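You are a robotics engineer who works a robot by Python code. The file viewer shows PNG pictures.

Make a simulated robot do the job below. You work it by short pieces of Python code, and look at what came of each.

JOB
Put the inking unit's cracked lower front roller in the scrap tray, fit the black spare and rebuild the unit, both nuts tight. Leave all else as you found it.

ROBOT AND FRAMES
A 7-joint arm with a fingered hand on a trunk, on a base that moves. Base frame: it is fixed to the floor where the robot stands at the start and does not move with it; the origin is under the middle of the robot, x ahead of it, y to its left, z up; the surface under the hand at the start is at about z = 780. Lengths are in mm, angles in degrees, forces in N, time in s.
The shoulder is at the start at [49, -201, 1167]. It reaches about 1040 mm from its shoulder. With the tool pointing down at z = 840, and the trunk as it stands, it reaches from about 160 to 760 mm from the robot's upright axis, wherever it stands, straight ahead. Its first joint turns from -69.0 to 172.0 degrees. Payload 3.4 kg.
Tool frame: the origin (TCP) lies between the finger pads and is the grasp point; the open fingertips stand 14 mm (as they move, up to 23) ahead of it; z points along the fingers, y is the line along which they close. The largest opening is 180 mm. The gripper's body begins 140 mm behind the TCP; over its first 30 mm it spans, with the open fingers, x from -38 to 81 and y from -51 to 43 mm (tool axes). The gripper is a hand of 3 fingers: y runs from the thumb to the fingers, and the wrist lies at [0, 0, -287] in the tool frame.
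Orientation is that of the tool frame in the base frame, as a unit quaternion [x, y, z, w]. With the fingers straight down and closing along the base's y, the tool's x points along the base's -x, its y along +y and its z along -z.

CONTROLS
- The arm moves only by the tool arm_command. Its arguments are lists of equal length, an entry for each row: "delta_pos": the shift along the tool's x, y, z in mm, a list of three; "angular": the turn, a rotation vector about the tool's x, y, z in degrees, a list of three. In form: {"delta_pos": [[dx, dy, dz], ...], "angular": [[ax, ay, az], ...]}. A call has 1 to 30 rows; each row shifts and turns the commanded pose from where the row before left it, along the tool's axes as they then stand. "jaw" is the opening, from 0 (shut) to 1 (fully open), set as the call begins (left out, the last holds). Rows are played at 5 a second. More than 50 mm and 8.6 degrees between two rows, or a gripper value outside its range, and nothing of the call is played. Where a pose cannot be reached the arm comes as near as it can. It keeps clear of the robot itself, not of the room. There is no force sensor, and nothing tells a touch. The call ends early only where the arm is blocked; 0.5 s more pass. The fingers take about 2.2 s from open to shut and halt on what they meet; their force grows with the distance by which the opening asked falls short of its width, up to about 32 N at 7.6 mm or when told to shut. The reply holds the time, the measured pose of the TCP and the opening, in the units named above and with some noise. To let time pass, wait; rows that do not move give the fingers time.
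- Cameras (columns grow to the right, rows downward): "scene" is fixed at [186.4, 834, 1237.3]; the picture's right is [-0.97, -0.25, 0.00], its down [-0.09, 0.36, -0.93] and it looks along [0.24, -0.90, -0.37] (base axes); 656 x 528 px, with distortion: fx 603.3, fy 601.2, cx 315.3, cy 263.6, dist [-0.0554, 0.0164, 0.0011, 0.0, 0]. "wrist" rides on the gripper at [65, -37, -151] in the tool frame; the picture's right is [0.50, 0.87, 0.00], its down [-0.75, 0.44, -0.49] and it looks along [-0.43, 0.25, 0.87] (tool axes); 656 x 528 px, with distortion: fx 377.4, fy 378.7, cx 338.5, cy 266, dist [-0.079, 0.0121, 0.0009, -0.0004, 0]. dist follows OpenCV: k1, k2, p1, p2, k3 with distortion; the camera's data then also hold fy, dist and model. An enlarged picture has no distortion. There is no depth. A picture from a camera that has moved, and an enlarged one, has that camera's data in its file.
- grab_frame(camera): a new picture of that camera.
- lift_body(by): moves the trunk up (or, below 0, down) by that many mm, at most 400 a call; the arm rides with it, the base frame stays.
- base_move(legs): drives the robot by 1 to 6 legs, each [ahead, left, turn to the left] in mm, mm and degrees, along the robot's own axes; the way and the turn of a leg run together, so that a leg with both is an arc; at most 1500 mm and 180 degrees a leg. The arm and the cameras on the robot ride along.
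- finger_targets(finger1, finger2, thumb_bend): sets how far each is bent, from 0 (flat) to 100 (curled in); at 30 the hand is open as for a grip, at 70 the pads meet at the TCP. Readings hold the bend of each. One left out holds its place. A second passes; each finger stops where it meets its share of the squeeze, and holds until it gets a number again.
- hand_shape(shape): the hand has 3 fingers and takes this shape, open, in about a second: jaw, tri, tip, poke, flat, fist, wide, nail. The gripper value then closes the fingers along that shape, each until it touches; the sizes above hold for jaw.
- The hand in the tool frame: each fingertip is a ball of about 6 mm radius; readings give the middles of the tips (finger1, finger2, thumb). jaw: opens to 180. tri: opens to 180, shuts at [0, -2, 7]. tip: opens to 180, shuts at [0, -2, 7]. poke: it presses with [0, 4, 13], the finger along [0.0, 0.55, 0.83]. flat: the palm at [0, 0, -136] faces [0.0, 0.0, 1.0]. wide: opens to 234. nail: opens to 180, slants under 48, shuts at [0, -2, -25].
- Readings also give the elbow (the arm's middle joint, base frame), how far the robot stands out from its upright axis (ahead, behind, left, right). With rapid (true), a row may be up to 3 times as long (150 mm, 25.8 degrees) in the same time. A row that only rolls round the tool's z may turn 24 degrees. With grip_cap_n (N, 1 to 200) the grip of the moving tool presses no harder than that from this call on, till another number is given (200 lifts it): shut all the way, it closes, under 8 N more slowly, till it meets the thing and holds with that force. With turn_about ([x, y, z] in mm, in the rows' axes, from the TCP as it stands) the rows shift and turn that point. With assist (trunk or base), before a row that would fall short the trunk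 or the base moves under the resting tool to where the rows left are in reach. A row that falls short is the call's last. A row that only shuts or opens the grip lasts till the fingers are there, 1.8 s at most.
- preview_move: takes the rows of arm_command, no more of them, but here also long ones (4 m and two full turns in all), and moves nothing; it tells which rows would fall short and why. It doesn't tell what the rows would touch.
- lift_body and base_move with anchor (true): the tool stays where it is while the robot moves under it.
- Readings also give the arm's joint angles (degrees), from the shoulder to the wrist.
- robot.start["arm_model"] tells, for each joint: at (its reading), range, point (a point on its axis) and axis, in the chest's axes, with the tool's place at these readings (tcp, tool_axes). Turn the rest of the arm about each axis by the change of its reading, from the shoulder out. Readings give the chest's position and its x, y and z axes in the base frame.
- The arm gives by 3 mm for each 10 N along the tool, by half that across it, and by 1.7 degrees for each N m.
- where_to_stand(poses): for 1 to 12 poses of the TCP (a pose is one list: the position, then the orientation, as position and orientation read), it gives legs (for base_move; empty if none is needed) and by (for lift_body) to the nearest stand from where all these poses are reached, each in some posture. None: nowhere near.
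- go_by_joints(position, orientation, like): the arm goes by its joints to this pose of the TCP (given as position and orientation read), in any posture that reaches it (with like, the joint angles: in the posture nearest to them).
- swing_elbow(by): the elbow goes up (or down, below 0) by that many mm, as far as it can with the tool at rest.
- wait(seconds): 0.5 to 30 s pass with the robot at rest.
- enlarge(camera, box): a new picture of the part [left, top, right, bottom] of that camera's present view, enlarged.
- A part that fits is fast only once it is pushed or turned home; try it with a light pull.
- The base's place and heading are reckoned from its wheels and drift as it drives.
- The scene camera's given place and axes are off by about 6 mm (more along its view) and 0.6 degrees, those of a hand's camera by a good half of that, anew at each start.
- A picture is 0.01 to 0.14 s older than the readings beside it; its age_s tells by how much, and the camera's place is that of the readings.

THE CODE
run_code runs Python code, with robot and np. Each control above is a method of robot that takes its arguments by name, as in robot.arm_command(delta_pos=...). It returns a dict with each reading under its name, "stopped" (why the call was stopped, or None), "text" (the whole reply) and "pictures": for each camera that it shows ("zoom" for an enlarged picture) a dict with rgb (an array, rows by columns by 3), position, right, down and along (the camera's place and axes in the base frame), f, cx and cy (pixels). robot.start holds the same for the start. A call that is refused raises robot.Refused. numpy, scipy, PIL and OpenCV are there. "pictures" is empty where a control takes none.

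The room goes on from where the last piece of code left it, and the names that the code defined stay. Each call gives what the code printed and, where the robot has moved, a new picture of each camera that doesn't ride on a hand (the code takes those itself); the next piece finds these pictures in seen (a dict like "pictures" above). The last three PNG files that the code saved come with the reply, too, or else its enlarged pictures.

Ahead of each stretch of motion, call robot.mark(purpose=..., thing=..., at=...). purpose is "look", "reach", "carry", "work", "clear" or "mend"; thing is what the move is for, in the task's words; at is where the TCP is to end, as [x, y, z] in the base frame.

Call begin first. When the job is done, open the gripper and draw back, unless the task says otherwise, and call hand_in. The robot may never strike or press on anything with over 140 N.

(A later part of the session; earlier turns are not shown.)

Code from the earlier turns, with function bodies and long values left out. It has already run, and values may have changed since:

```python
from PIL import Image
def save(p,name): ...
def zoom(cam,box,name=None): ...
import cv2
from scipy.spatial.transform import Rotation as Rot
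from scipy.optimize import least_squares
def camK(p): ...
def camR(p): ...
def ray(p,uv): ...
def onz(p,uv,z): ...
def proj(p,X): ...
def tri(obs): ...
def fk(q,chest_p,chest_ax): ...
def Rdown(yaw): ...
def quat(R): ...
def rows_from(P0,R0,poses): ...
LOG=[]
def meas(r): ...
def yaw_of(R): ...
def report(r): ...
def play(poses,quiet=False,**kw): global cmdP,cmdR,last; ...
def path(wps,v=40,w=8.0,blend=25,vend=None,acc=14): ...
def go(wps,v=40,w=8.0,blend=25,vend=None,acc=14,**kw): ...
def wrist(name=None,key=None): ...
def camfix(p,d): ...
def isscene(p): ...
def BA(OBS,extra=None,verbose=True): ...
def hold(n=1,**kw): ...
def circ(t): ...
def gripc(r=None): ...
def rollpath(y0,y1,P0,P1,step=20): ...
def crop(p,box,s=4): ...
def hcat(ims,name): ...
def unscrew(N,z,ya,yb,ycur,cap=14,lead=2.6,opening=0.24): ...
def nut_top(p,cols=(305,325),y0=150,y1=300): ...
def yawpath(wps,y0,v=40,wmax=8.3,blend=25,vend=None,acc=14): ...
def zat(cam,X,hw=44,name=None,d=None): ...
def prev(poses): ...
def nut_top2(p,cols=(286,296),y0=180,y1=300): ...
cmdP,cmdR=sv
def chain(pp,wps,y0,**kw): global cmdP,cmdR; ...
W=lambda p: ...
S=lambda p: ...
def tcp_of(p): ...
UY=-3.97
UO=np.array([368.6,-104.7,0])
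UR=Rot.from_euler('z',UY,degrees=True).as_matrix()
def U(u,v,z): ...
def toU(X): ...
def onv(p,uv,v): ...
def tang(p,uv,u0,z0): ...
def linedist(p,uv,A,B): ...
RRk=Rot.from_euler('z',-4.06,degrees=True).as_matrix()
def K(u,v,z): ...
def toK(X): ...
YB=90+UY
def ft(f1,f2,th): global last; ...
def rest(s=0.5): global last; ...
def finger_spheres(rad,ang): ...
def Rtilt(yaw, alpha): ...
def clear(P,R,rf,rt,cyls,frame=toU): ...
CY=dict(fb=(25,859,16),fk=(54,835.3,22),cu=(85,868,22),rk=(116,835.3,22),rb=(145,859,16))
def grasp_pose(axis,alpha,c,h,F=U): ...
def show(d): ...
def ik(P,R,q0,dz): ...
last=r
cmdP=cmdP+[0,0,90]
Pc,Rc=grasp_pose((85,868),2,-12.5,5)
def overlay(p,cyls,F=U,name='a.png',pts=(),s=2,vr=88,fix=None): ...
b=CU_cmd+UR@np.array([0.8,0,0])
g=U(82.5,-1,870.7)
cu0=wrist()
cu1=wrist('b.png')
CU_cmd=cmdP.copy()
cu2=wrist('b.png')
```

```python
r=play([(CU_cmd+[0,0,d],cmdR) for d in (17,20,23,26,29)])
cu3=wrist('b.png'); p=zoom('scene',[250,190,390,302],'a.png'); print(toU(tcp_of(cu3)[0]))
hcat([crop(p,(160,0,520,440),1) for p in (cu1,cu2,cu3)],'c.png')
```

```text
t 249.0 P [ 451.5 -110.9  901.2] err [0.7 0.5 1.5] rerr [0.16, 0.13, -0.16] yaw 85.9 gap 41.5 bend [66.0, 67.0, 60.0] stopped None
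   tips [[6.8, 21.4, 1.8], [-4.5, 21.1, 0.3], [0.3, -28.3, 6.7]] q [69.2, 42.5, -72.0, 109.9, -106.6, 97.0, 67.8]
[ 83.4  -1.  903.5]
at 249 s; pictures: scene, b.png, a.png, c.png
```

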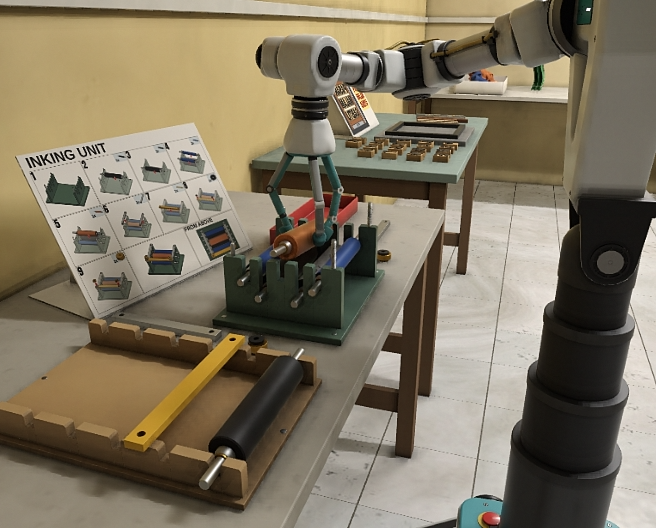

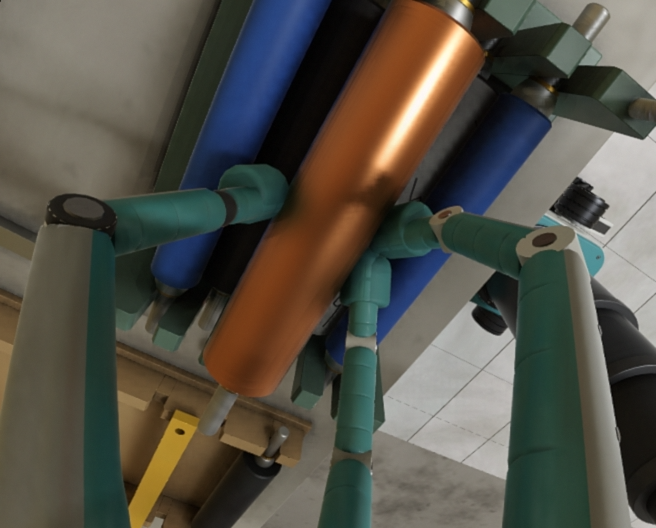

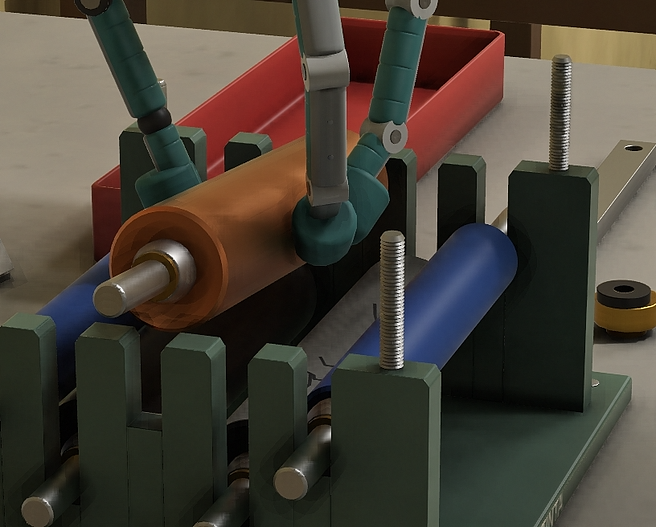

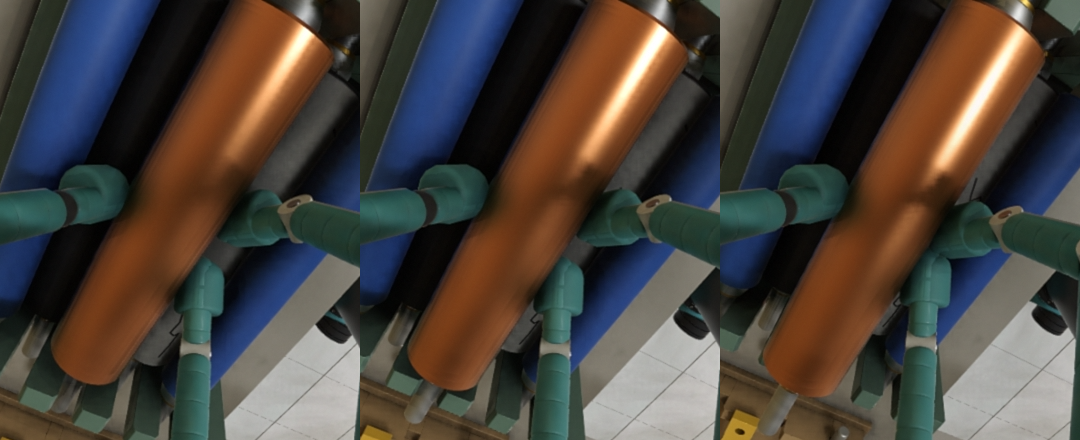

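```python
def Rpitch(R,deg): return Rot.from_rotvec(np.radians(deg)*(UR@np.array([1.,0,0]))).as_matrix()@R
# negative pitch about +u lowers the +v (near) end
r=play([(CU_cmd+[0,0,d],Rpitch(Rc,a)) for d,a in ((32,-1),(36,-2.2),(40,-3.5),(45,-5),(50,-6),(54,-6.5))])
cu4=wrist('b.png'); p=zoom('scene',[240,170,390,290],'a.png'); print(toU(tcp_of(cu4)[0]))
hcat([crop(p,(160,0,520,440),1) for p in (cu3,cu4)],'c.png')
```

```text
t 250.6 P [ 452.2 -110.9  927.3] err [1.4 0.5 2.6] rerr [-0.16, 0.08, 0.03] yaw 86.1 gap 41.5 bend [66.0, 68.0, 60.0] stopped None
   tips [[6.8, 21.4, 1.8], [-4.5, 21.1, 0.3], [0.3, -28.3, 6.7]] q [76.9, 38.3, -77.9, 108.4, -104.4, 102.0, 71.5]
[ 84.3   0.4 926.9]
at 251 s; pictures: scene, b.png, a.png, c.png
```

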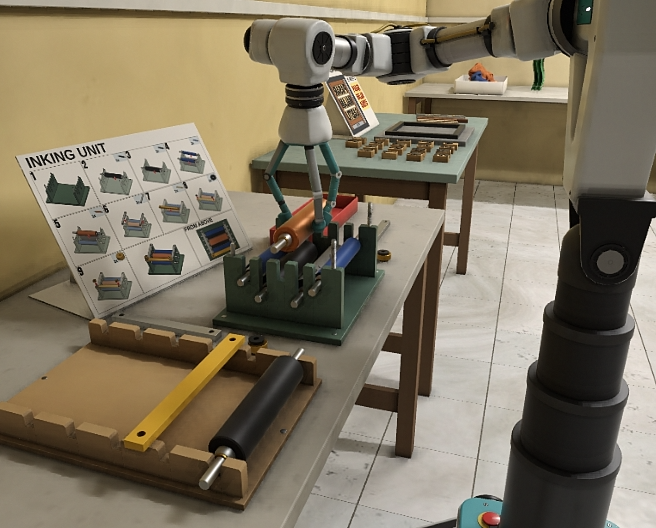

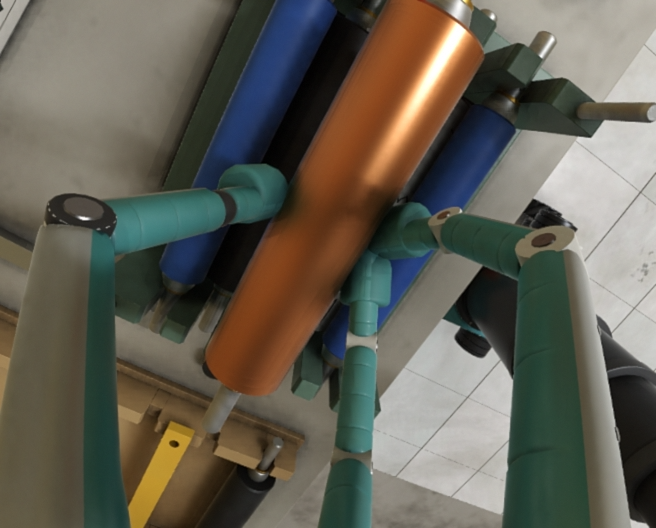

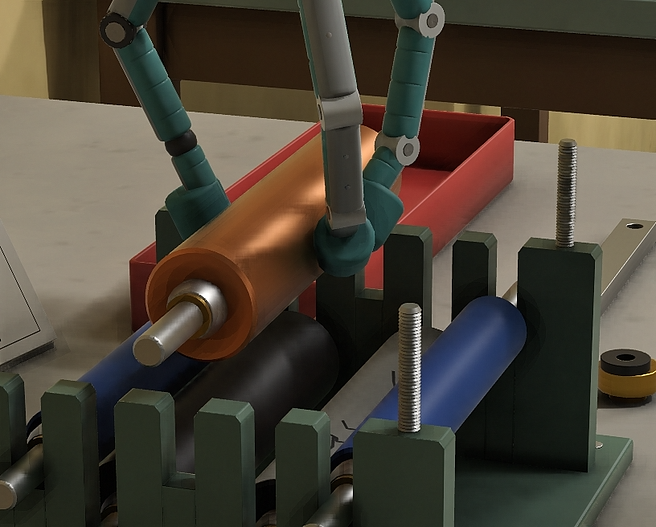

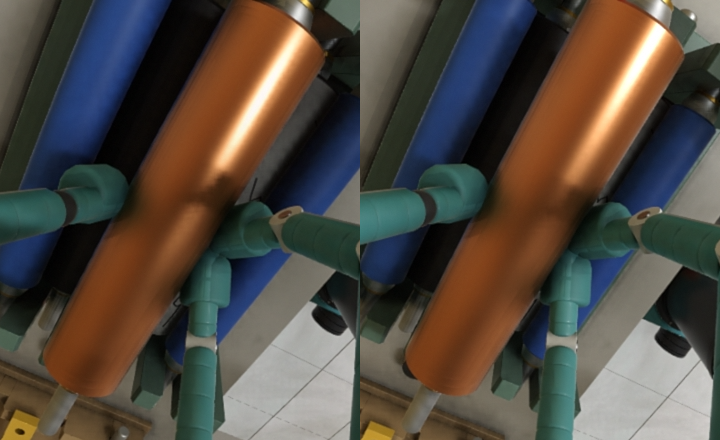

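```python
from scipy.ndimage import map_coordinates, gaussian_filter
def axis_of(x):
    return Rot.from_euler('z',x[3],degrees=True).as_matrix()@Rot.from_euler('x',x[4],degrees=True).as_matrix()@np.array([0,1.,0])
def contour(x,o,rr,hl=88):
    C=np.array(x[:3]);a=axis_of(x);d=o-C;vcam=d@a;dp=d-a*vcam;L=np.linalg.norm(dp);e1=dp/L;e2=np.cross(a,e1)
    pts=[];tan=[]
    for r_,vs in ((rr,np.linspace(-hl+5,hl-5,26)),(6,np.r_[np.linspace(-136,-120,4),np.linspace(120,136,4)])):
        da=np.arccos(r_/L)
        for s in (1,-1):
            for v in vs:
                X=C+a*v+r_*(np.cos(da)*e1+s*np.sin(da)*e2);pts.append(X);tan.append(X+a)
    da=np.arccos(rr/L)
    for v in (-hl,hl):
        for t in np.linspace(-da*0.8,da*0.8,10):
            X=C+a*v+(rr-0.3)*(np.cos(t)*e1+np.sin(t)*e2);pts.append(X);tan.append(X+(-np.sin(t)*e1+np.cos(t)*e2))
    return np.array(pts),np.array(tan)
def fitroller(pics,x0,rr,name='a.png',ks=(7,5,3,2),pts=(),hl=88):
    cams=[(S if isscene(p) else W)(p) for p in pics];x=np.array(x0,float)
    ims=[gaussian_filter(np.sqrt(np.asarray(p['rgb']).astype(float)),(0.8,0.8,0)) for p in pics]
    for k0 in ks:
        M=[]
        for q,im in zip(cams,ims):
            X,T=contour(x,q['position'],rr,hl);uv=proj(q,X);t=proj(q,T)-uv;sc=np.linalg.norm(t,axis=1);t/=sc[:,None];n=np.c_[-t[:,1],t[:,0]]
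            ppm=q['f']/np.linalg.norm(X-q['position'],axis=1)
            s=np.linspace(-1,1,41)[None,:]*(k0*ppm*0.6)[:,None]
            g=0;teal=0
            for off in (-2,0,2):
                P_=uv[:,None,:]+s[:,:,None]*n[:,None,:]+off*t[:,None,:]
                A=np.stack([map_coordinates(im[:,:,c],[P_[...,1]+.8*n[:,None,1],P_[...,0]+.8*n[:,None,0]],order=1,mode='nearest') for c in range(3)],-1)
                B=np.stack([map_coordinates(im[:,:,c],[P_[...,1]-.8*n[:,None,1],P_[...,0]-.8*n[:,None,0]],order=1,mode='nearest') for c in range(3)],-1)
                g=g+(A-B)/3
            teal=(((A[...,1]-A[...,0])>1.6)&((A[...,2]-A[...,1])<0.5)&((A[...,2]-A[...,0])>1.2)).any(1)
            g=np.linalg.norm(g,axis=-1);gw=g*np.exp(-0.5*(np.linspace(-1,1,41)/0.8)**2)
            j=gw.argmax(1);ii=np.arange(len(j));H,Wd=im.shape[:2]
            ok=(g[ii,j]>0.35)&~teal&(uv[:,0]>4)&(uv[:,0]<Wd-5)&(uv[:,1]>4)&(uv[:,1]<H-5)&(j>0)&(j<40)
            M.append((uv+s[ii,j][:,None]*n,n,ok,ppm))
        def f(y):
            out=[]
            for q,(m,n,ok,ppm) in zip(cams,M):
                X,_=contour(y,q['position'],rr,hl);out.append((((proj(q,X)-m)*n).sum(1)/ppm)[ok])
            for p,v,uv in pts:
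                q=(S if isscene(p) else W)(p);X=y[:3]+axis_of(y)*v;out.append(3*(proj(q,X)[0]-np.array(uv))/(q['f']/np.linalg.norm(X-q['position'])))
            return np.concatenate(out+[(y-x0)*0.02])
        s_=least_squares(f,x,loss='cauchy',f_scale=0.5);x=s_.x
    outs=[]
    for p,q,(m,n,ok,ppm) in zip(pics,cams,M):
        im=np.ascontiguousarray(np.asarray(p['rgb']).astype(np.uint8)).copy();X,_=contour(x,q['position'],rr,hl)
        for uv,o_ in zip(proj(q,X),ok):
            if np.abs(uv).max()<2000: cv2.circle(im,tuple(int(round(c*16)) for c in uv),20,(0,255,0) if o_ else (255,0,255),-1,cv2.LINE_AA,4)
        outs.append(Image.fromarray(im))
    if name: hcat(outs,name)
    print('fit: n',[int(m[2].sum()) for m in M],'med res %.2f'%np.median(np.abs(s_.fun)))
    return x
x=fitroller([cu4,p],np.r_[U(87.5,0,922),UY,0.3],21,pts=[(p,140,(149,351))])
print(toU(x[:3]),x[3]-UY,x[4]); xcu=x
```

```text
fit: n [69, 56] med res 0.22
[ 88.   -1.4 922.1] 0.15591909465665177 -0.01512256579473477
at 251 s; pictures: a.png
```

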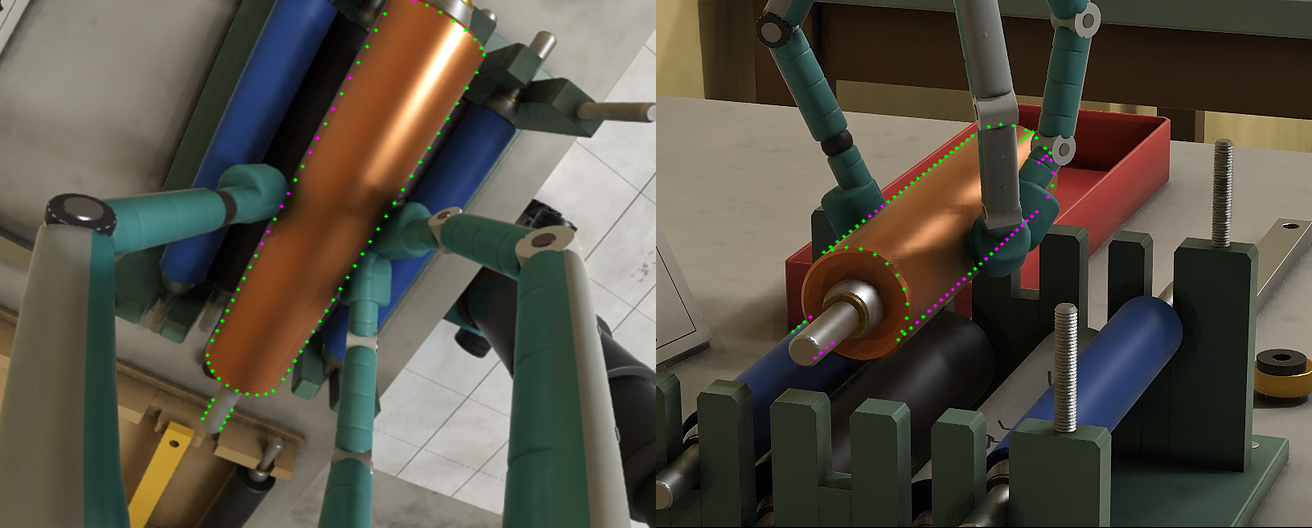

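```python
Rcu=cmdR.copy()
g=K(176.3,1.5,845)
robot.mark(purpose='carry',thing='copper roller',at=K(176.3,1.5,822).tolist())
pp=path([(cmdP+[3,10,35],Rcu),(np.r_[g[:2],950],Rcu),(g,Rcu)],v=38,vend=7,blend=30,acc=10)+[(g,Rcu)]
prev(pp)
r=play(pp)
w=wrist(); p=zoom('scene',[0,290,260,499]); print(toK(tcp_of(w)[0]))
x=fitroller([w,p],np.r_[tcp_of(w)[0]+[3.6,-2,-4.8],-4,0],21); print(toK(x[:3]),x[3]+4.06,x[4])
```

```text
would fall short: row 13, 14 (row 13: joint 2 at its end (1 is at the shoulder); short by 19.0 mm and 0.0 degrees; the last pose is in reach with the trunk moved by -200.0 mm; with assist the robot looks for a place from which the rows are in reach)
t 254.3 P [569.  250.4 945.2] err [ -5.8 -12.9 100.2] rerr [-0.16, 0.08, 0.03] yaw 86.1 gap 41.8 bend [67.0, 68.0, 59.0] stopped None
   tips [[5.5, 19.6, 2.0], [-2.9, 19.7, 0.9], [-0.4, -28.9, 7.1]] q [88.1, -23.0, -85.7, 30.3, -102.1, 94.3, 56.7]
[172.1 -12.5 946. ]
fit: n [73, 19] med res 0.20
[177.6 -13.1 944.5] 1.0076803350769996 -2.7089641486032137
at 254 s; pictures: scene, a.png
```

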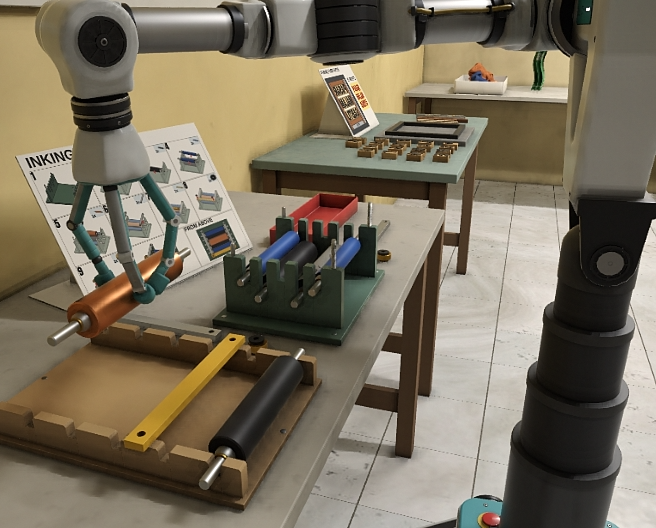

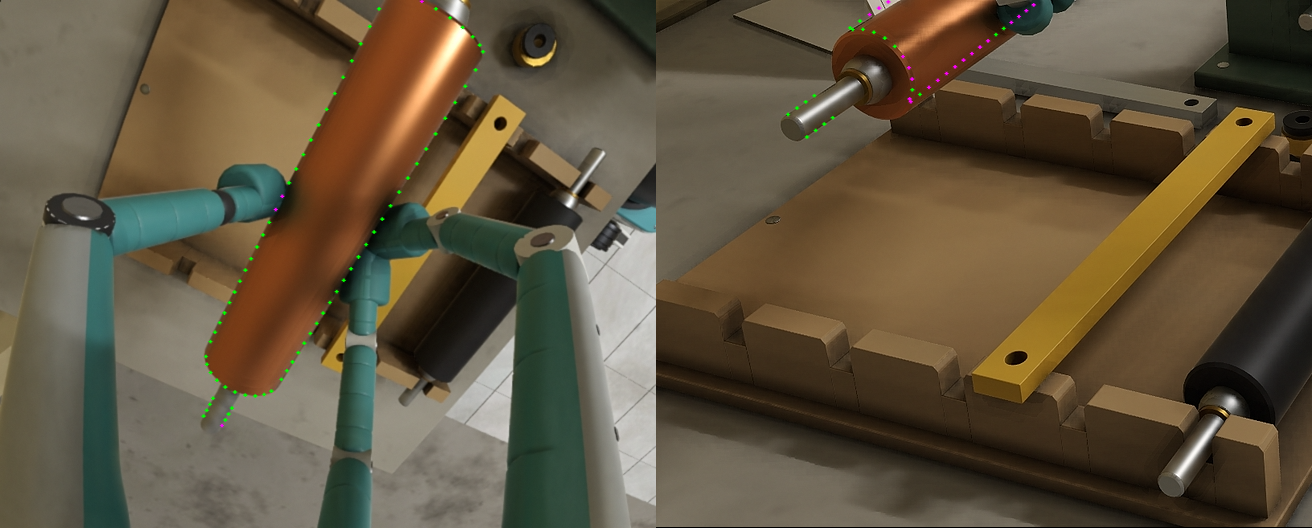

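```python
print(LOG[-1][2]['text'])
print(robot.preview_move(delta_pos=[[0,0,0]],angular=[[0,0,0]])['text'])
P,R=meas(last);print(np.array(last['fingertips'])@R.T+P); print([p_[0] for p_ in pp[10:15]])
```

```text
t: 254.3
position: [569.0, 250.4, 945.2]
orientation: [-0.682, 0.729, -0.052, -0.031]
finger_gap: 41.8
shape: jaw
bend: [67.0, 68.0, 59.0]
fingertips: [[5.5, 19.6, 2.0], [-2.9, 19.7, 0.9], [-0.4, -28.9, 7.1]]
joint angles: [88.1, -23.0, -85.7, 30.3, -102.1, 94.3, 56.7]
elbow: [369.8, -19.6, 1244.3]
out of reach, approached as far as the arm can: row 13 (row 13: joint 2 at its end (1 is at the shoulder); short by 19.0 mm and 0.0 degrees)
joints allow a turn about the tool's z of: [110.0, -220.0]
trunk travel left (down, up): [-366.0, 176.0]
robot x, y, heading: [0.1, -0.5, 0.0]
stands out: [664.0, 258.0, 339.0, 278.0]
chest position: [13.4, 0.5, 1260.4]
chest axes: [[0.9995, 0.0, -0.0318], [0.0, 1.0, -0.0003], [0.0318, 0.0003, 0.9995]]
every row is in reach
fingertips at the last pose, as now bent (base frame): [[549.0, 245.0, 943.0], [549.0, 254.0, 943.0], [598.0, 247.0, 939.0]]
[[549.1 246.  943.2]
 [549.6 254.4 943.3]
 [598.  248.1 939.1]]
[array([556.5, 208.2, 951.5]), array([568.1, 243.2, 949.7]), array([574.3, 262. , 931.1]), array([574.8, 263.3, 895.7]), array([574.8, 263.3, 868.9])]
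at 254 s; pictures: scene
```

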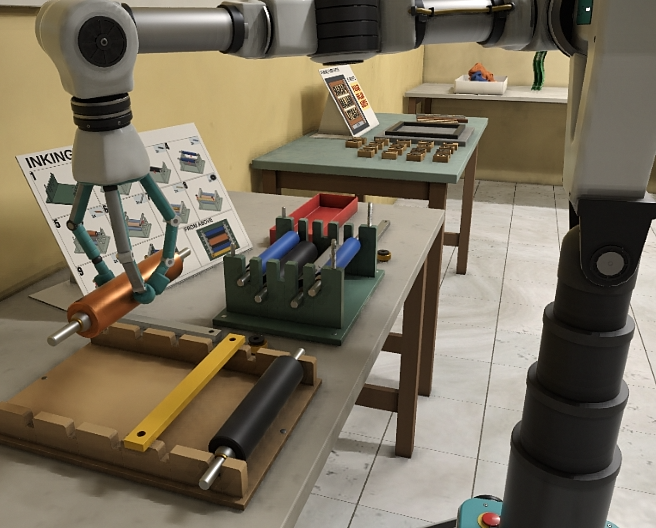

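```python
cmdP=meas(last)[0].copy()
def ok(poses):
    dp,an=rows_from(cmdP,cmdR,poses);t=robot.preview_move(delta_pos=dp,angular=an)['text'].split('\n')[0]
    if not t.startswith('every'): print(t)
    return t.startswith('every')
def lean(R,al): return Rot.from_rotvec(-np.radians(al)*(UR@np.array([0,1.,0]))).as_matrix()@R
Pt,Rt=tcp_of(w)
xin=Rt.T@(np.array([*(Pt+[3.8,-2,-4.8])])-Pt)
for al in (8,12,16,20):
    R=lean(Rcu,al);Pg=K(179.5,0,817)-R@xin
    pp=path([(Pg+[0,0,70],R),(Pg+[0,0,24],R)],v=30,w=5,vend=7,blend=20,acc=10)
    print(al,ok(pp+[(Pg,R)]))
```

```text
would fall short: row 5, 7 (row 5: joint 2 at its end (1 is at the shoulder); short by 4.0 mm and 0.0 degrees; another posture of the arm reaches the last pose; with assist the robot looks for a place from which the rows are in reach)
8 False
12 True
16 True
20 True
at 254 s; pictures: scene
```

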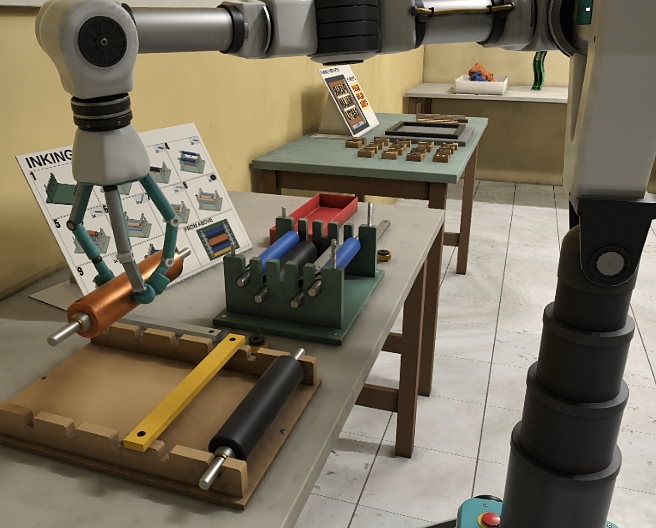

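```python
R=lean(Rcu,14);Pg=K(179.5,0,817)-R@xin
pp=path([(Pg+[0,0,70],R),(Pg+[0,0,22],R)],v=30,w=5,vend=7,blend=20,acc=10);pp+=pp[-1:]
assert ok(pp)
r=play(pp)
w=wrist(); p=zoom('scene',[0,290,260,499]); Pt,Rt=tcp_of(w); print(toK(Pt))
x=fitroller([w,p],np.r_[Pt+Rt@xin,-4,0],21); print(toK(x[:3]),x[3]+4.06,x[4])
print('slot edges near cam',[toK(onz(S(p),uv,824.5)) for uv in [(86,303),(93,320),(185,336),(199,345)]])
```

```text
t 256.1 P [574.6 262.5 841.4] err [ 1.6 -1.1 -1.3] rerr [0.14, 0.05, -0.08] yaw 84.4 gap 41.4 bend [67.0, 68.0, 59.0] stopped None
   tips [[5.5, 19.6, 2.0], [-2.9, 19.7, 0.9], [-0.4, -28.9, 7.1]] q [81.0, -22.3, -95.8, 40.3, -112.7, 81.6, 70.8]
[174.9   1.3 841.6]
fit: n [72, 65] med res 0.21
[180.8   0.3 838.6] 0.40314385065050784 -0.30219082673706343
slot edges near cam [array([241.9, 108. , 824.5]), array([229.2, 117.3, 824.5]), array([181.6, 113.1, 824.5]), array([171.3, 116.4, 824.5])]
at 256 s; pictures: scene, a.png
```

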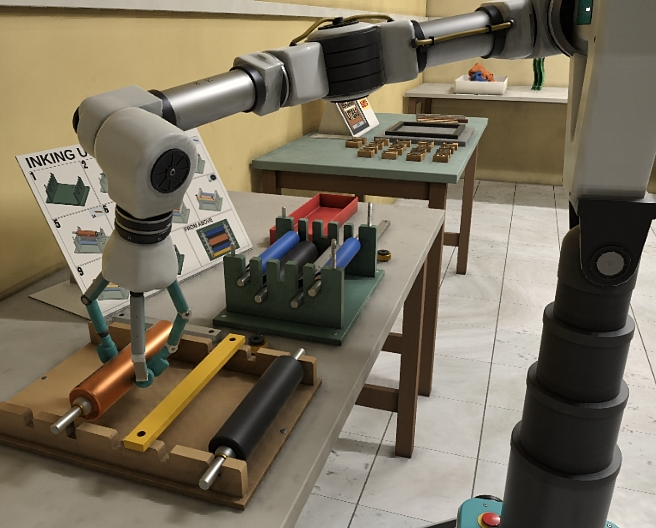

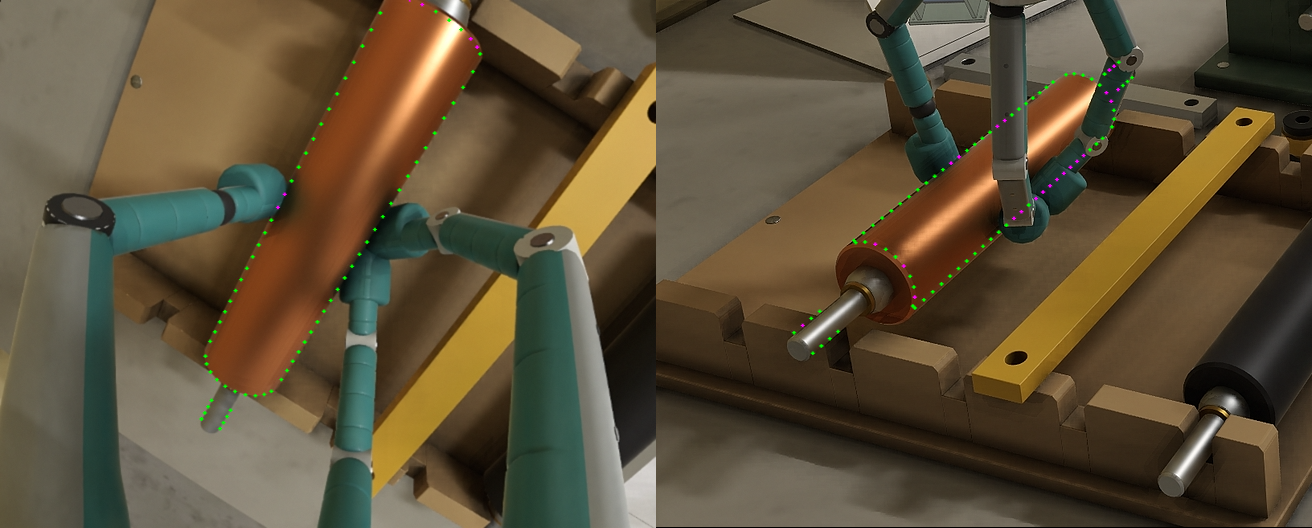

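```python
b=cmdP+RRk@np.array([-0.7,0,0])
pp=[(b+[0,0,-d],cmdR) for d in (5,10,14,18,21,22.5,22.5)]; assert ok(pp)
r=play(pp)
w=wrist(); p=zoom('scene',[0,290,260,499]); Pt,Rt=tcp_of(w); print(toK(Pt))
x=fitroller([w,p],np.r_[K(180,0,817),-4,0],21); print(toK(x[:3]),x[3]+4.06,x[4])
```

```text
t 257.6 P [571.4 263.1 819.9] err [-0.9 -0.6 -0.3] rerr [0.14, 0.05, -0.08] yaw 84.4 gap 42.1 bend [67.0, 68.0, 59.0] stopped None
   tips [[5.5, 19.6, 2.0], [-2.9, 19.7, 0.9], [-0.4, -28.9, 7.1]] q [79.0, -22.8, -96.8, 39.0, -113.6, 79.9, 70.8]
[175.    1.  820.4]
fit: n [52, 63] med res 0.26
[181.3   1.4 816.3] 0.08931907322846477 -0.6095698344735824
at 258 s; pictures: scene, a.png
```

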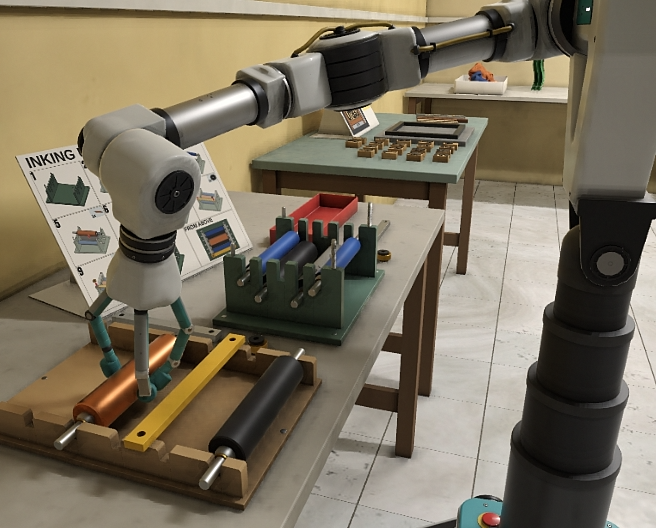

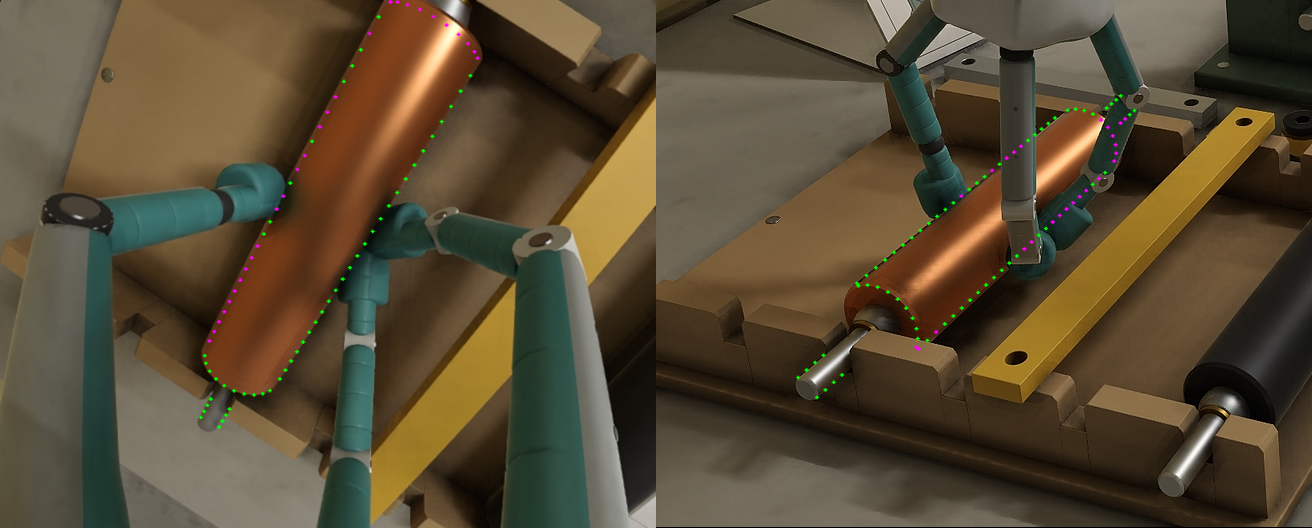

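```python
xcu_rack=x.copy()
robot.mark(purpose='clear',thing='copper roller',at=(cmdP+[0,0,70]).tolist())
r=hold(1,jaw=0.6)
CY2={k:v for k,v in CY.items() if k!='cu'}
for c,h,al in ((6,-1,28),(6,-2,32),(6,-3,35)):
    P,R=grasp_pose((25,859),al,c,h)
    for rf,rt in ((50,14),(68,68),(60,30)): print('fb',c,h,al,rf,rt,show(clear(P,R,rf,rt,CY2)))
Pb,Rb=grasp_pose((25,859),30,6,-2)
zt=Rb[:,2]
pp=path([(cmdP+[-8,0,55],cmdR),(np.array([470,120,985.]),Rtilt(YB,12)),(U(0,20,985),Rtilt(YB,15)),(Pb-zt*55,Rb),(Pb-zt*18,Rb)],v=45,w=7,vend=8,blend=25,acc=18);pp+=pp[-1:]
print(len(pp),ok(pp[:30]))
```

```text
t 259.9 P [571.9 263.1 819.8] err [-0.4 -0.6 -0.4] rerr [0.12, -0.12, 0.01] yaw 84.4 gap 108.3 bend [46.0, 46.0, 46.0] stopped None
   tips [[52.6, 30.8, 7.4], [-52.2, 30.9, 7.3], [0.6, -60.4, 7.1]] q [78.9, -23.0, -96.8, 38.2, -113.6, 79.7, 70.4]
fb 6 -1 28 50 14 {'f-fb': -5.0, 'f-low': 835.2, 't-fb': -1.0, 't-fk': 0.2, 't-low': 857.5}
fb 6 -1 28 68 68 {'f-fb': 4.0, 'f-low': 832.5, 't-low': 886.9}
fb 6 -1 28 60 30 {'f-fb': 0.0, 'f-low': 833.7, 't-fk': 11.7, 't-low': 866.9}
fb 6 -2 32 50 14 {'f-fb': -4.8, 'f-low': 832.9, 't-fb': -0.9, 't-fk': 1.4, 't-low': 858.7}
fb 6 -2 32 68 68 {'f-fb': 4.1, 'f-low': 829.6, 't-low': 890.5}
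fb 6 -2 32 60 30 {'f-fb': 0.1, 'f-low': 831.1, 't-low': 869.1}
fb 6 -3 35 50 14 {'f-fb': -4.6, 'f-low': 831.2, 't-fb': -0.8, 't-fk': 2.1, 't-low': 859.4}
fb 6 -3 35 68 68 {'f-fb': 4.2, 'f-low': 827.3, 't-low': 893.0}
fb 6 -3 35 60 30 {'f-fb': 0.3, 'f-low': 829.0, 't-low': 870.5}
17 True
at 260 s; pictures: scene
```

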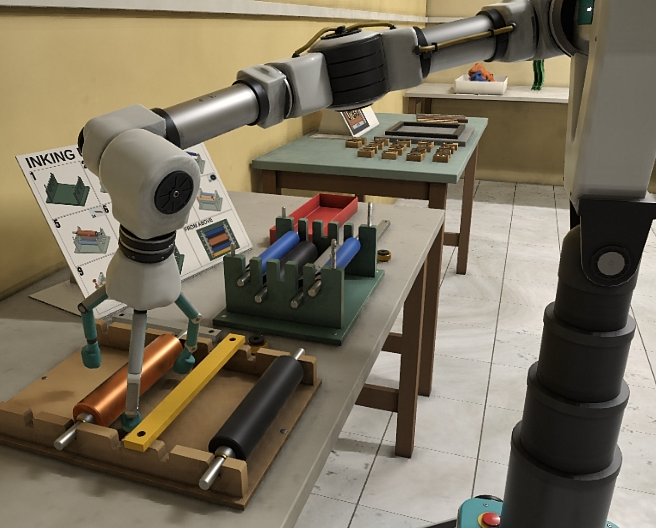

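```python
def boxd(X,lo,hi): return np.linalg.norm(np.maximum(np.maximum(np.array(lo)-X,X-np.array(hi)),0),axis=1)
def pathclear(pp,rf,rt):
    S_=[finger_spheres(rf,30),finger_spheres(rf,150),finger_spheres(rt,-90)]
    X0=np.vstack([s[0] for s in S_]);q=np.concatenate([s[1] for s in S_]);best=(1e9,None,None)
    full=[(cmdP,cmdR)]+list(pp)
    for i in range(len(full)-1):
        for t in (0.25,0.5,0.75,1):
            P=full[i][0]*(1-t)+full[i+1][0]*t;R=full[i+1][1] if t>=.5 else full[i][1]
            X=(X0@R.T+P-UO)@UR
            for nm,lo,hi in [('plateL',(-13,102,780),(183,118,891)),('plateR',(-13,-118,780),(183,-102,891)),('stud1',(-4,106,780),(4,114,938)),('stud2',(-4,-114,780),(4,-106,938)),('pinL',(166,106,780),(174,114,912)),('pinR',(166,-114,780),(174,-106,912))]:
                d=(boxd(X,lo,hi)-q).min()
                if d<best[0]: best=(round(d,1),nm,i)
    return best
print(pathclear(pp,68,68))
assert pathclear(pp,68,68)[0]>8
robot.mark(purpose='reach',thing='front blue roller',at=Pb.tolist())
r=play(pp,jaw=0.69)
w=wrist(); p=zoom('scene',[270,200,410,312]); Pt,Rt=tcp_of(w); print(toU(Pt),toU(cmdP))
x=fitroller([w,p],np.r_[U(25,0,859),UY,0],15); print(toU(x[:3]),x[3]-UY,x[4],'in tool',Rt.T@(x[:3]-Pt))
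```

```text
(np.float64(22.8), 'plateL', 15)
t 264.7 P [ 385.9 -106.6  884. ] err [-1.4 -0.6  2.1] rerr [0.02, -0.2, 0.12] yaw 86.1 gap 124.1 bend [43.0, 43.0, 42.0] stopped None
   tips [[58.5, 33.2, 7.6], [-59.0, 34.0, 6.9], [0.2, -69.2, 7.3]] q [96.0, 35.5, -114.7, 140.6, -133.6, 85.5, 115.7]
[ 17.2  -1.8 883.7] [ 18.7   0.  881.9]
fit: n [68, 65] med res 0.24
[ 25.9  -3.3 857.2] -0.5303311906789703 -0.7270025366566251 in tool [ 1.6  5.8 27.3]
at 265 s; pictures: scene, a.png
```

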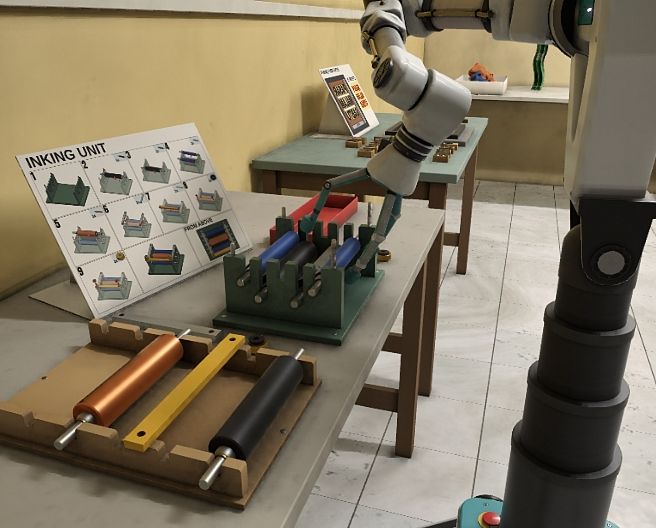

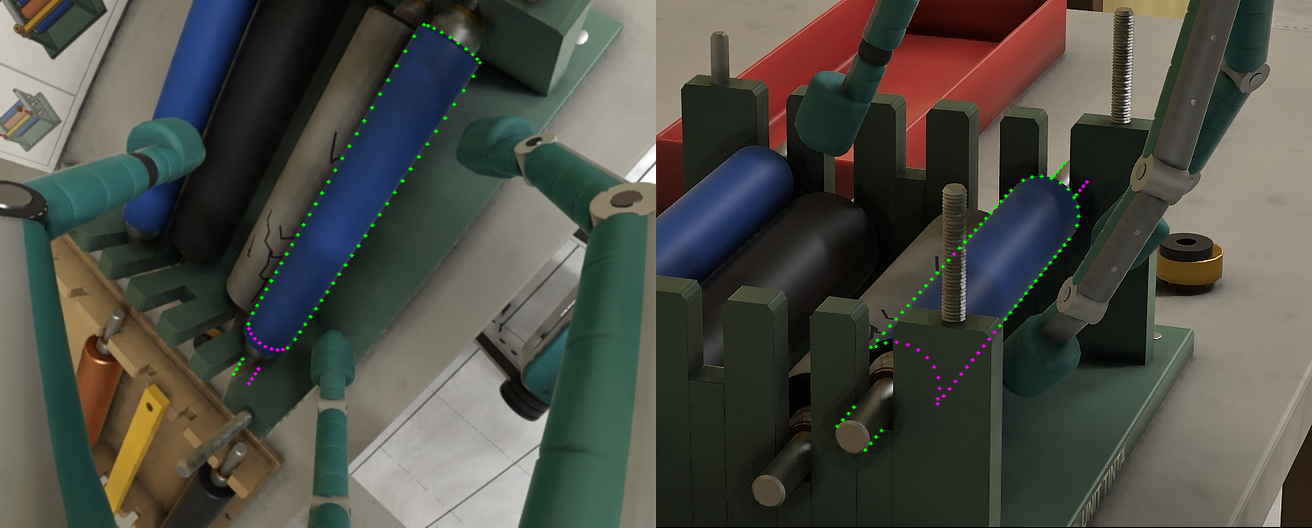

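```python
b=cmdP+UR@np.array([0,1,0])
pp=[(b+zt*d,Rb) for d in (7,13,18,21,21)];assert ok(pp)
r=play(pp,grip_cap_n=200)
r=ft(56,56,68.5); r=rest(1.0); r=rest(0.7)
fb1=wrist('b.png'); FB_cmd=cmdP.copy(); Pt,Rt=tcp_of(fb1); print(toU(Pt),Rt.T@(U(25,0,859)-Pt));p=zoom('scene',[270,200,410,312],'a.png')
```

```text
t 265.8 P [ 397.5 -106.7  862.6] err [-0.3 -1.  -1.1] rerr [0.02, -0.2, 0.12] yaw 86.1 gap 124.1 bend [43.0, 43.0, 42.0] stopped None
   tips [[58.5, 33.2, 7.6], [-59.0, 34.0, 6.9], [0.2, -69.2, 7.3]] q [94.0, 35.8, -116.0, 137.8, -136.3, 83.6, 114.3]
t 267.0 P [ 393.2 -107.4  860.2] err [-4.6 -1.7 -3.5] rerr [0.11, 0.08, 0.14] yaw 86.2 gap 30.6 bend [58.0, 57.0, 67.0] stopped None
   tips [[29.3, 18.7, 6.7], [-29.5, 17.9, 7.7], [0.5, -16.8, 9.5]] q [93.7, 35.8, -116.1, 137.9, -136.5, 83.6, 114.4]
t 268.0 P [ 393.3 -107.4  860.2] err [-4.5 -1.7 -3.5] rerr [0.11, 0.08, 0.14] yaw 86.2 gap 30.6 bend [58.0, 57.0, 67.0] stopped None
   tips [[29.3, 18.7, 6.7], [-29.5, 17.9, 7.7], [0.5, -16.8, 9.5]] q [93.7, 35.8, -116.2, 138.0, -136.6, 83.6, 114.5]
t 268.7 P [ 393.3 -107.4  860.2] err [-4.5 -1.7 -3.5] rerr [0.11, 0.08, 0.14] yaw 86.2 gap 30.8 bend [58.0, 57.0, 67.0] stopped None
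   tips [[29.3, 18.7, 6.7], [-29.5, 17.9, 7.7], [0.5, -16.8, 9.5]] q [93.7, 35.8, -116.2, 138.0, -136.6, 83.6, 114.5]
[ 26.8  -1.8 862.1] [-1.8  3.1  1.8]
at 269 s; pictures: scene, b.png, a.png
```

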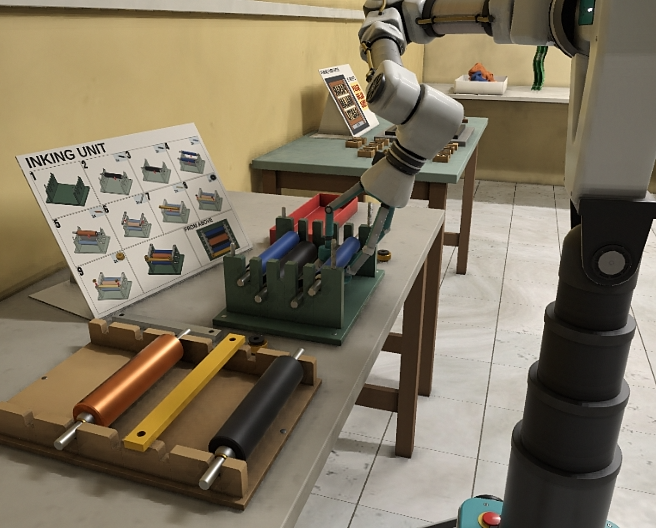

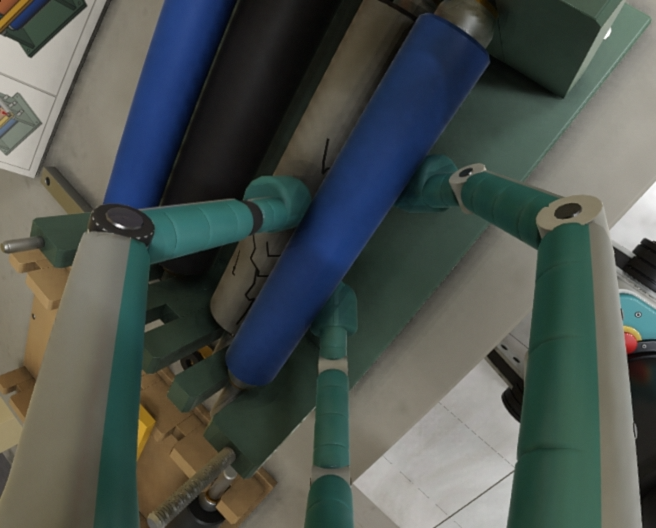

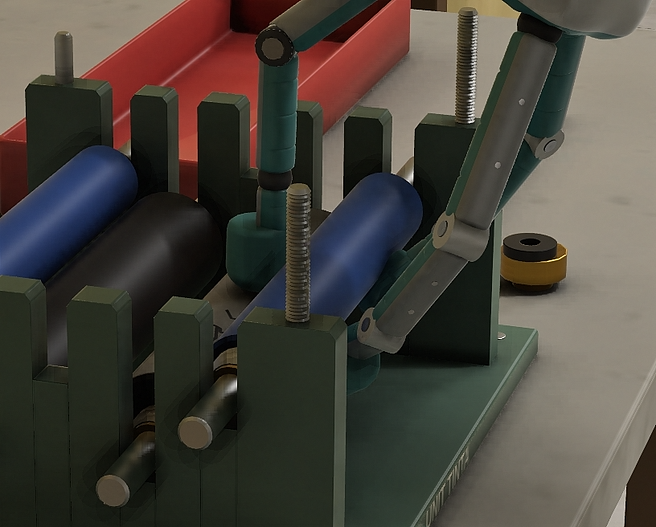

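```python
robot.mark(purpose='carry',thing='front blue roller',at=K(300,0,820).tolist())
b=cmdP+Rb[:,1]*5.2
pp=[(cmdP+Rb[:,1]*3,Rb),(b,Rb)]+[(b+[0,0,d],Rb) for d in (3,7,12,17)];assert ok(pp)
r=play(pp)
fb2=wrist(); p=zoom('scene',[270,200,410,312]); Pt,Rt=tcp_of(fb2); print(toU(Pt))
x=fitroller([fb2,p],np.r_[U(25,0,875),UY,0],15); print(toU(x[:3]),x[3]-UY,x[4],'in tool',Rt.T@(x[:3]-Pt))
```

```text
t 270.4 P [ 392.8 -107.   875.1] err [-0.5 -1.6 -3. ] rerr [0.08, -0.1, 0.22] yaw 86.2 gap 33.3 bend [57.0, 56.0, 65.0] stopped None
   tips [[32.8, 15.1, 5.6], [-34.6, 15.9, 8.0], [0.0, -19.7, 7.6]] q [96.1, 35.6, -115.2, 139.4, -133.8, 84.3, 114.8]
[ 23.7  -0.1 875.9]
fit: n [69, 68] med res 0.21
[ 25.2  -0.7 877. ] 0.09319926992383021 -0.9264053614011708 in tool [ 0.6 -1.9 -0.2]
at 270 s; pictures: scene, a.png
```

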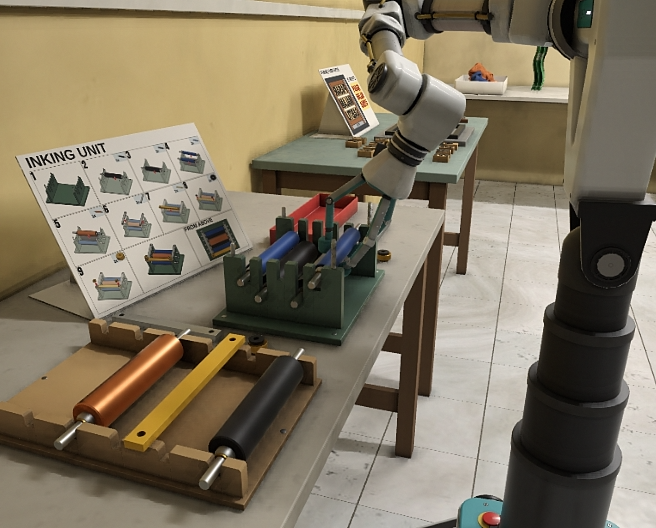

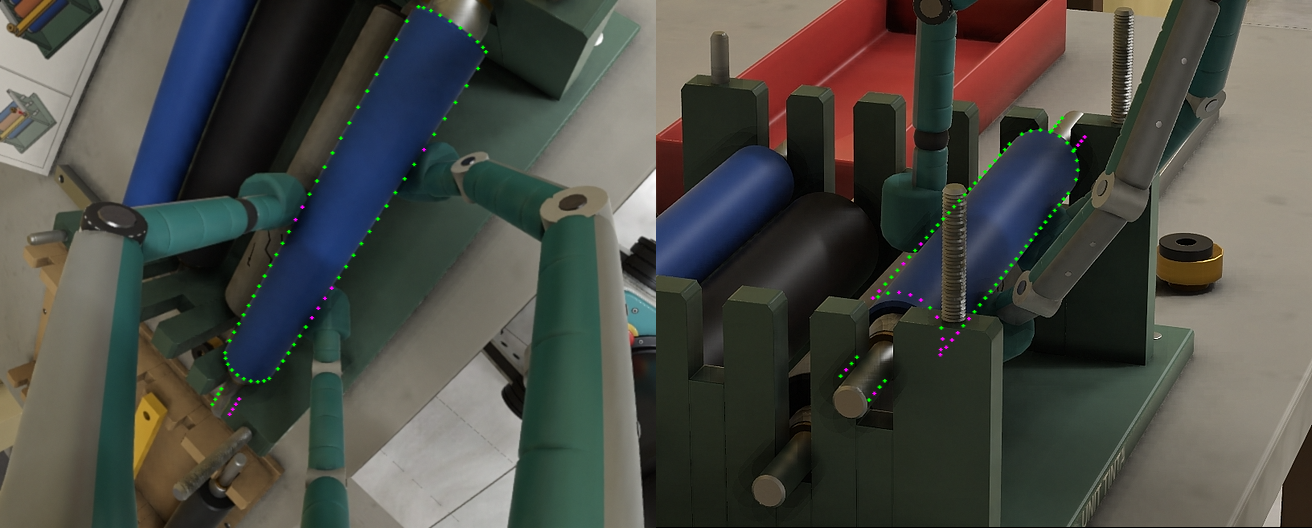

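```python
xin=Rt.T@(x[:3]-Pt); xin_fb=xin.copy()
bias=Pt-cmdP;print('bias',bias)
def pose_for(C,R): return C-R@xin,R
for al in (18,21,24):
    R=Rtilt(YB,al);Pg=pose_for(K(300,0,817),R)[0]
    pp=[(cmdP+[0,0,d],Rb) for d in (6,13,21,29)]
    sv=(cmdP,cmdR);cmdP,cmdR=pp[-1]
    pp+=path([pose_for(U(35,0,945),Rtilt(YB,24)),pose_for(U(85,30,975),Rtilt(YB,20)),(Pg+[-30,-30,120],R),(Pg+[0,0,70],R),(Pg+[0,0,24],R)],v=40,w=6,vend=7,blend=20,acc=12);cmdP,cmdR=sv
    pp+=pp[-1:]
    print(al,len(pp),ok(pp+[(Pg,R)]),pathclear(pp,37,20),clear(Pg,R,37,20,dict(cu=(180,817,21)),frame=toK))
    if ok(pp+[(Pg,R)]) and al>=21: break
```

```text
bias [-1.1 -1.  -2.3]
would fall short: row 19, 20, 24 (row 19: joint 2 at its end (1 is at the shoulder); short by 8.0 mm and 0.0 degrees; the last pose is in reach with the trunk moved by -50.0 mm; with assist the robot looks for a place from which the rows are in reach)
18 23 False (np.float64(27.1), 'pinL', 11) {'f-cu': 51.1, 'f-low': 789.7, 't-cu': 112.4, 't-low': 804.5}
would fall short: row 19, 20, 24 (row 19: joint 2 at its end (1 is at the shoulder); short by 8.0 mm and 0.0 degrees; the last pose is in reach with the trunk moved by -50.0 mm; with assist the robot looks for a place from which the rows are in reach)
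would fall short: row 20, 22, 24 (row 20: joint 2 at its end (1 is at the shoulder); short by 17.0 mm and 0.0 degrees; the last pose is in reach with the trunk moved by -150.0 mm; with assist the robot looks for a place from which the rows are in reach)
21 23 False (np.float64(26.6), 'pinL', 11) {'f-cu': 48.3, 'f-low': 788.5, 't-cu': 112.5, 't-low': 806.1}
would fall short: row 20, 22, 24 (row 20: joint 2 at its end (1 is at the shoulder); short by 17.0 mm and 0.0 degrees; the last pose is in reach with the trunk moved by -150.0 mm; with assist the robot looks for a place from which the rows are in reach)
would fall short: row 21, 24 (row 21: joint 2 at its end (1 is at the shoulder); short by 9.0 mm and 0.0 degrees; another posture of the arm reaches the last pose; with assist the robot looks for a place from which the rows are in reach)
24 23 False (np.float64(26.1), 'pinL', 11) {'f-cu': 44.9, 'f-low': 787.5, 't-cu': 112.4, 't-low': 807.7}
would fall short: row 21, 24 (row 21: joint 2 at its end (1 is at the shoulder); short by 9.0 mm and 0.0 degrees; another posture of the arm reaches the last pose; with assist the robot looks for a place from which the rows are in reach)
at 270 s; pictures: scene
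```

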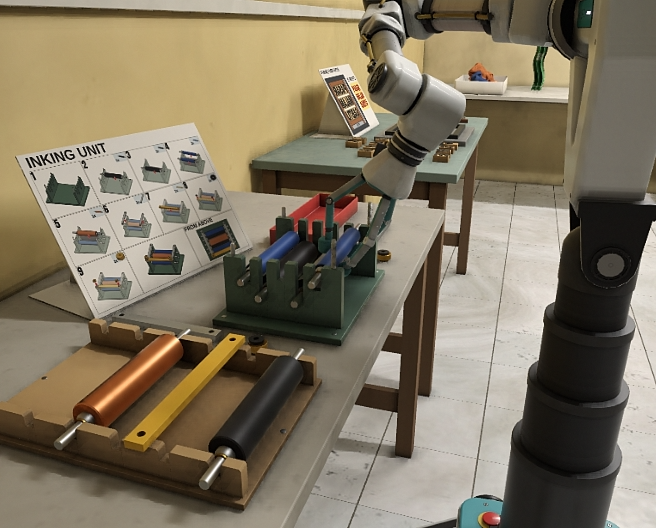

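```python
for al in (26,28,30,32):
    R=Rtilt(YB,al);Pg=pose_for(K(300,0,817),R)[0]
    pp=[(cmdP+[0,0,d],Rb) for d in (6,13,21,29)]
    sv=(cmdP,cmdR);cmdP,cmdR=pp[-1]
    pp+=path([pose_for(U(35,0,945),Rtilt(YB,25)),pose_for(U(85,30,975),Rtilt(YB,24)),(Pg+[-30,-30,120],R),(Pg+[0,0,70],R),(Pg+[0,0,24],R)],v=40,w=6,vend=7,blend=20,acc=12);cmdP,cmdR=sv
    pp+=pp[-1:]
    o=ok(pp+[(Pg+[0,0,10],R),(Pg+[0,2,-2],R)])
    print(al,len(pp),o,pathclear(pp,37,20),clear(Pg,R,37,20,dict(cu=(180,817,21)),frame=toK))
    if o: break
```

```text
would fall short: row 24, 25 (row 24: joint 2 at its end (1 is at the shoulder); short by 8.0 mm and 0.0 degrees; another posture of the arm reaches the last pose; with assist the robot looks for a place from which the rows are in reach)
26 23 False (np.float64(24.8), 'pinL', 11) {'f-cu': 42.0, 'f-low': 786.8, 't-cu': 112.4, 't-low': 808.8}
would fall short: row 25 (row 25: joint 2 at its end (1 is at the shoulder); short by 5.0 mm and 0.0 degrees; another posture of the arm reaches the last pose; with assist the robot looks for a place from which the rows are in reach)
28 23 False (np.float64(24.4), 'pinL', 11) {'f-cu': 39.2, 'f-low': 786.1, 't-cu': 112.4, 't-low': 809.8}
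30 23 True (np.float64(24.1), 'pinL', 11) {'f-cu': 36.4, 'f-low': 785.5, 't-cu': 112.3, 't-low': 810.9}
at 270 s; pictures: scene
```

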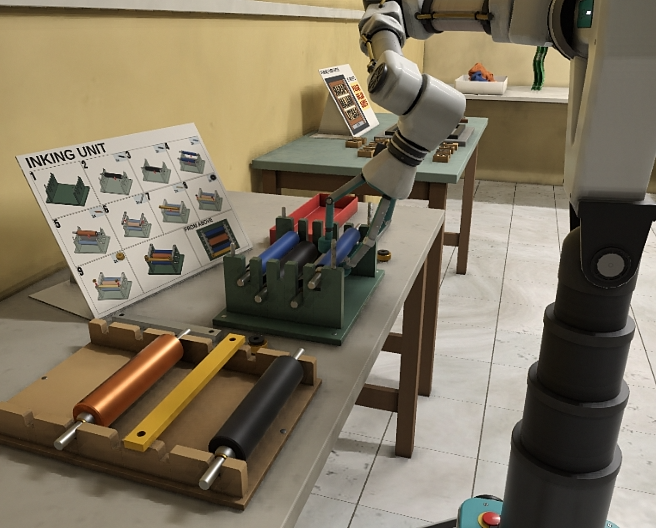

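```python
r=play(pp)
w=wrist(); p=zoom('scene',[0,270,260,479]); Pt,Rt=tcp_of(w); print(toK(Pt))
x=fitroller([w,p],np.r_[Pt+Rt@xin,-4,0],15); print(toK(x[:3]),x[3]+4.06,x[4],'in tool',Rt.T@(x[:3]-Pt))
```

```text
t 276.2 P [697.2 251.8 841.8] err [ 0.7 -2.   1.9] rerr [0.22, -0.2, 0.0] yaw 86.0 gap 38.2 bend [53.0, 55.0, 67.0] stopped None
   tips [[39.3, 23.9, 8.1], [-35.4, 21.2, 8.1], [0.0, -11.6, 7.4]] q [82.3, -22.0, -103.9, 31.0, -114.1, 62.8, 67.5]
[299.1  -0.9 842.4]
fit: n [76, 39] med res 0.26
[294.9  -0.9 845.9] -1.986343272395004 -3.0964450697664883 in tool [-0.   1.9 -5.1]
at 276 s; pictures: scene, a.png
```

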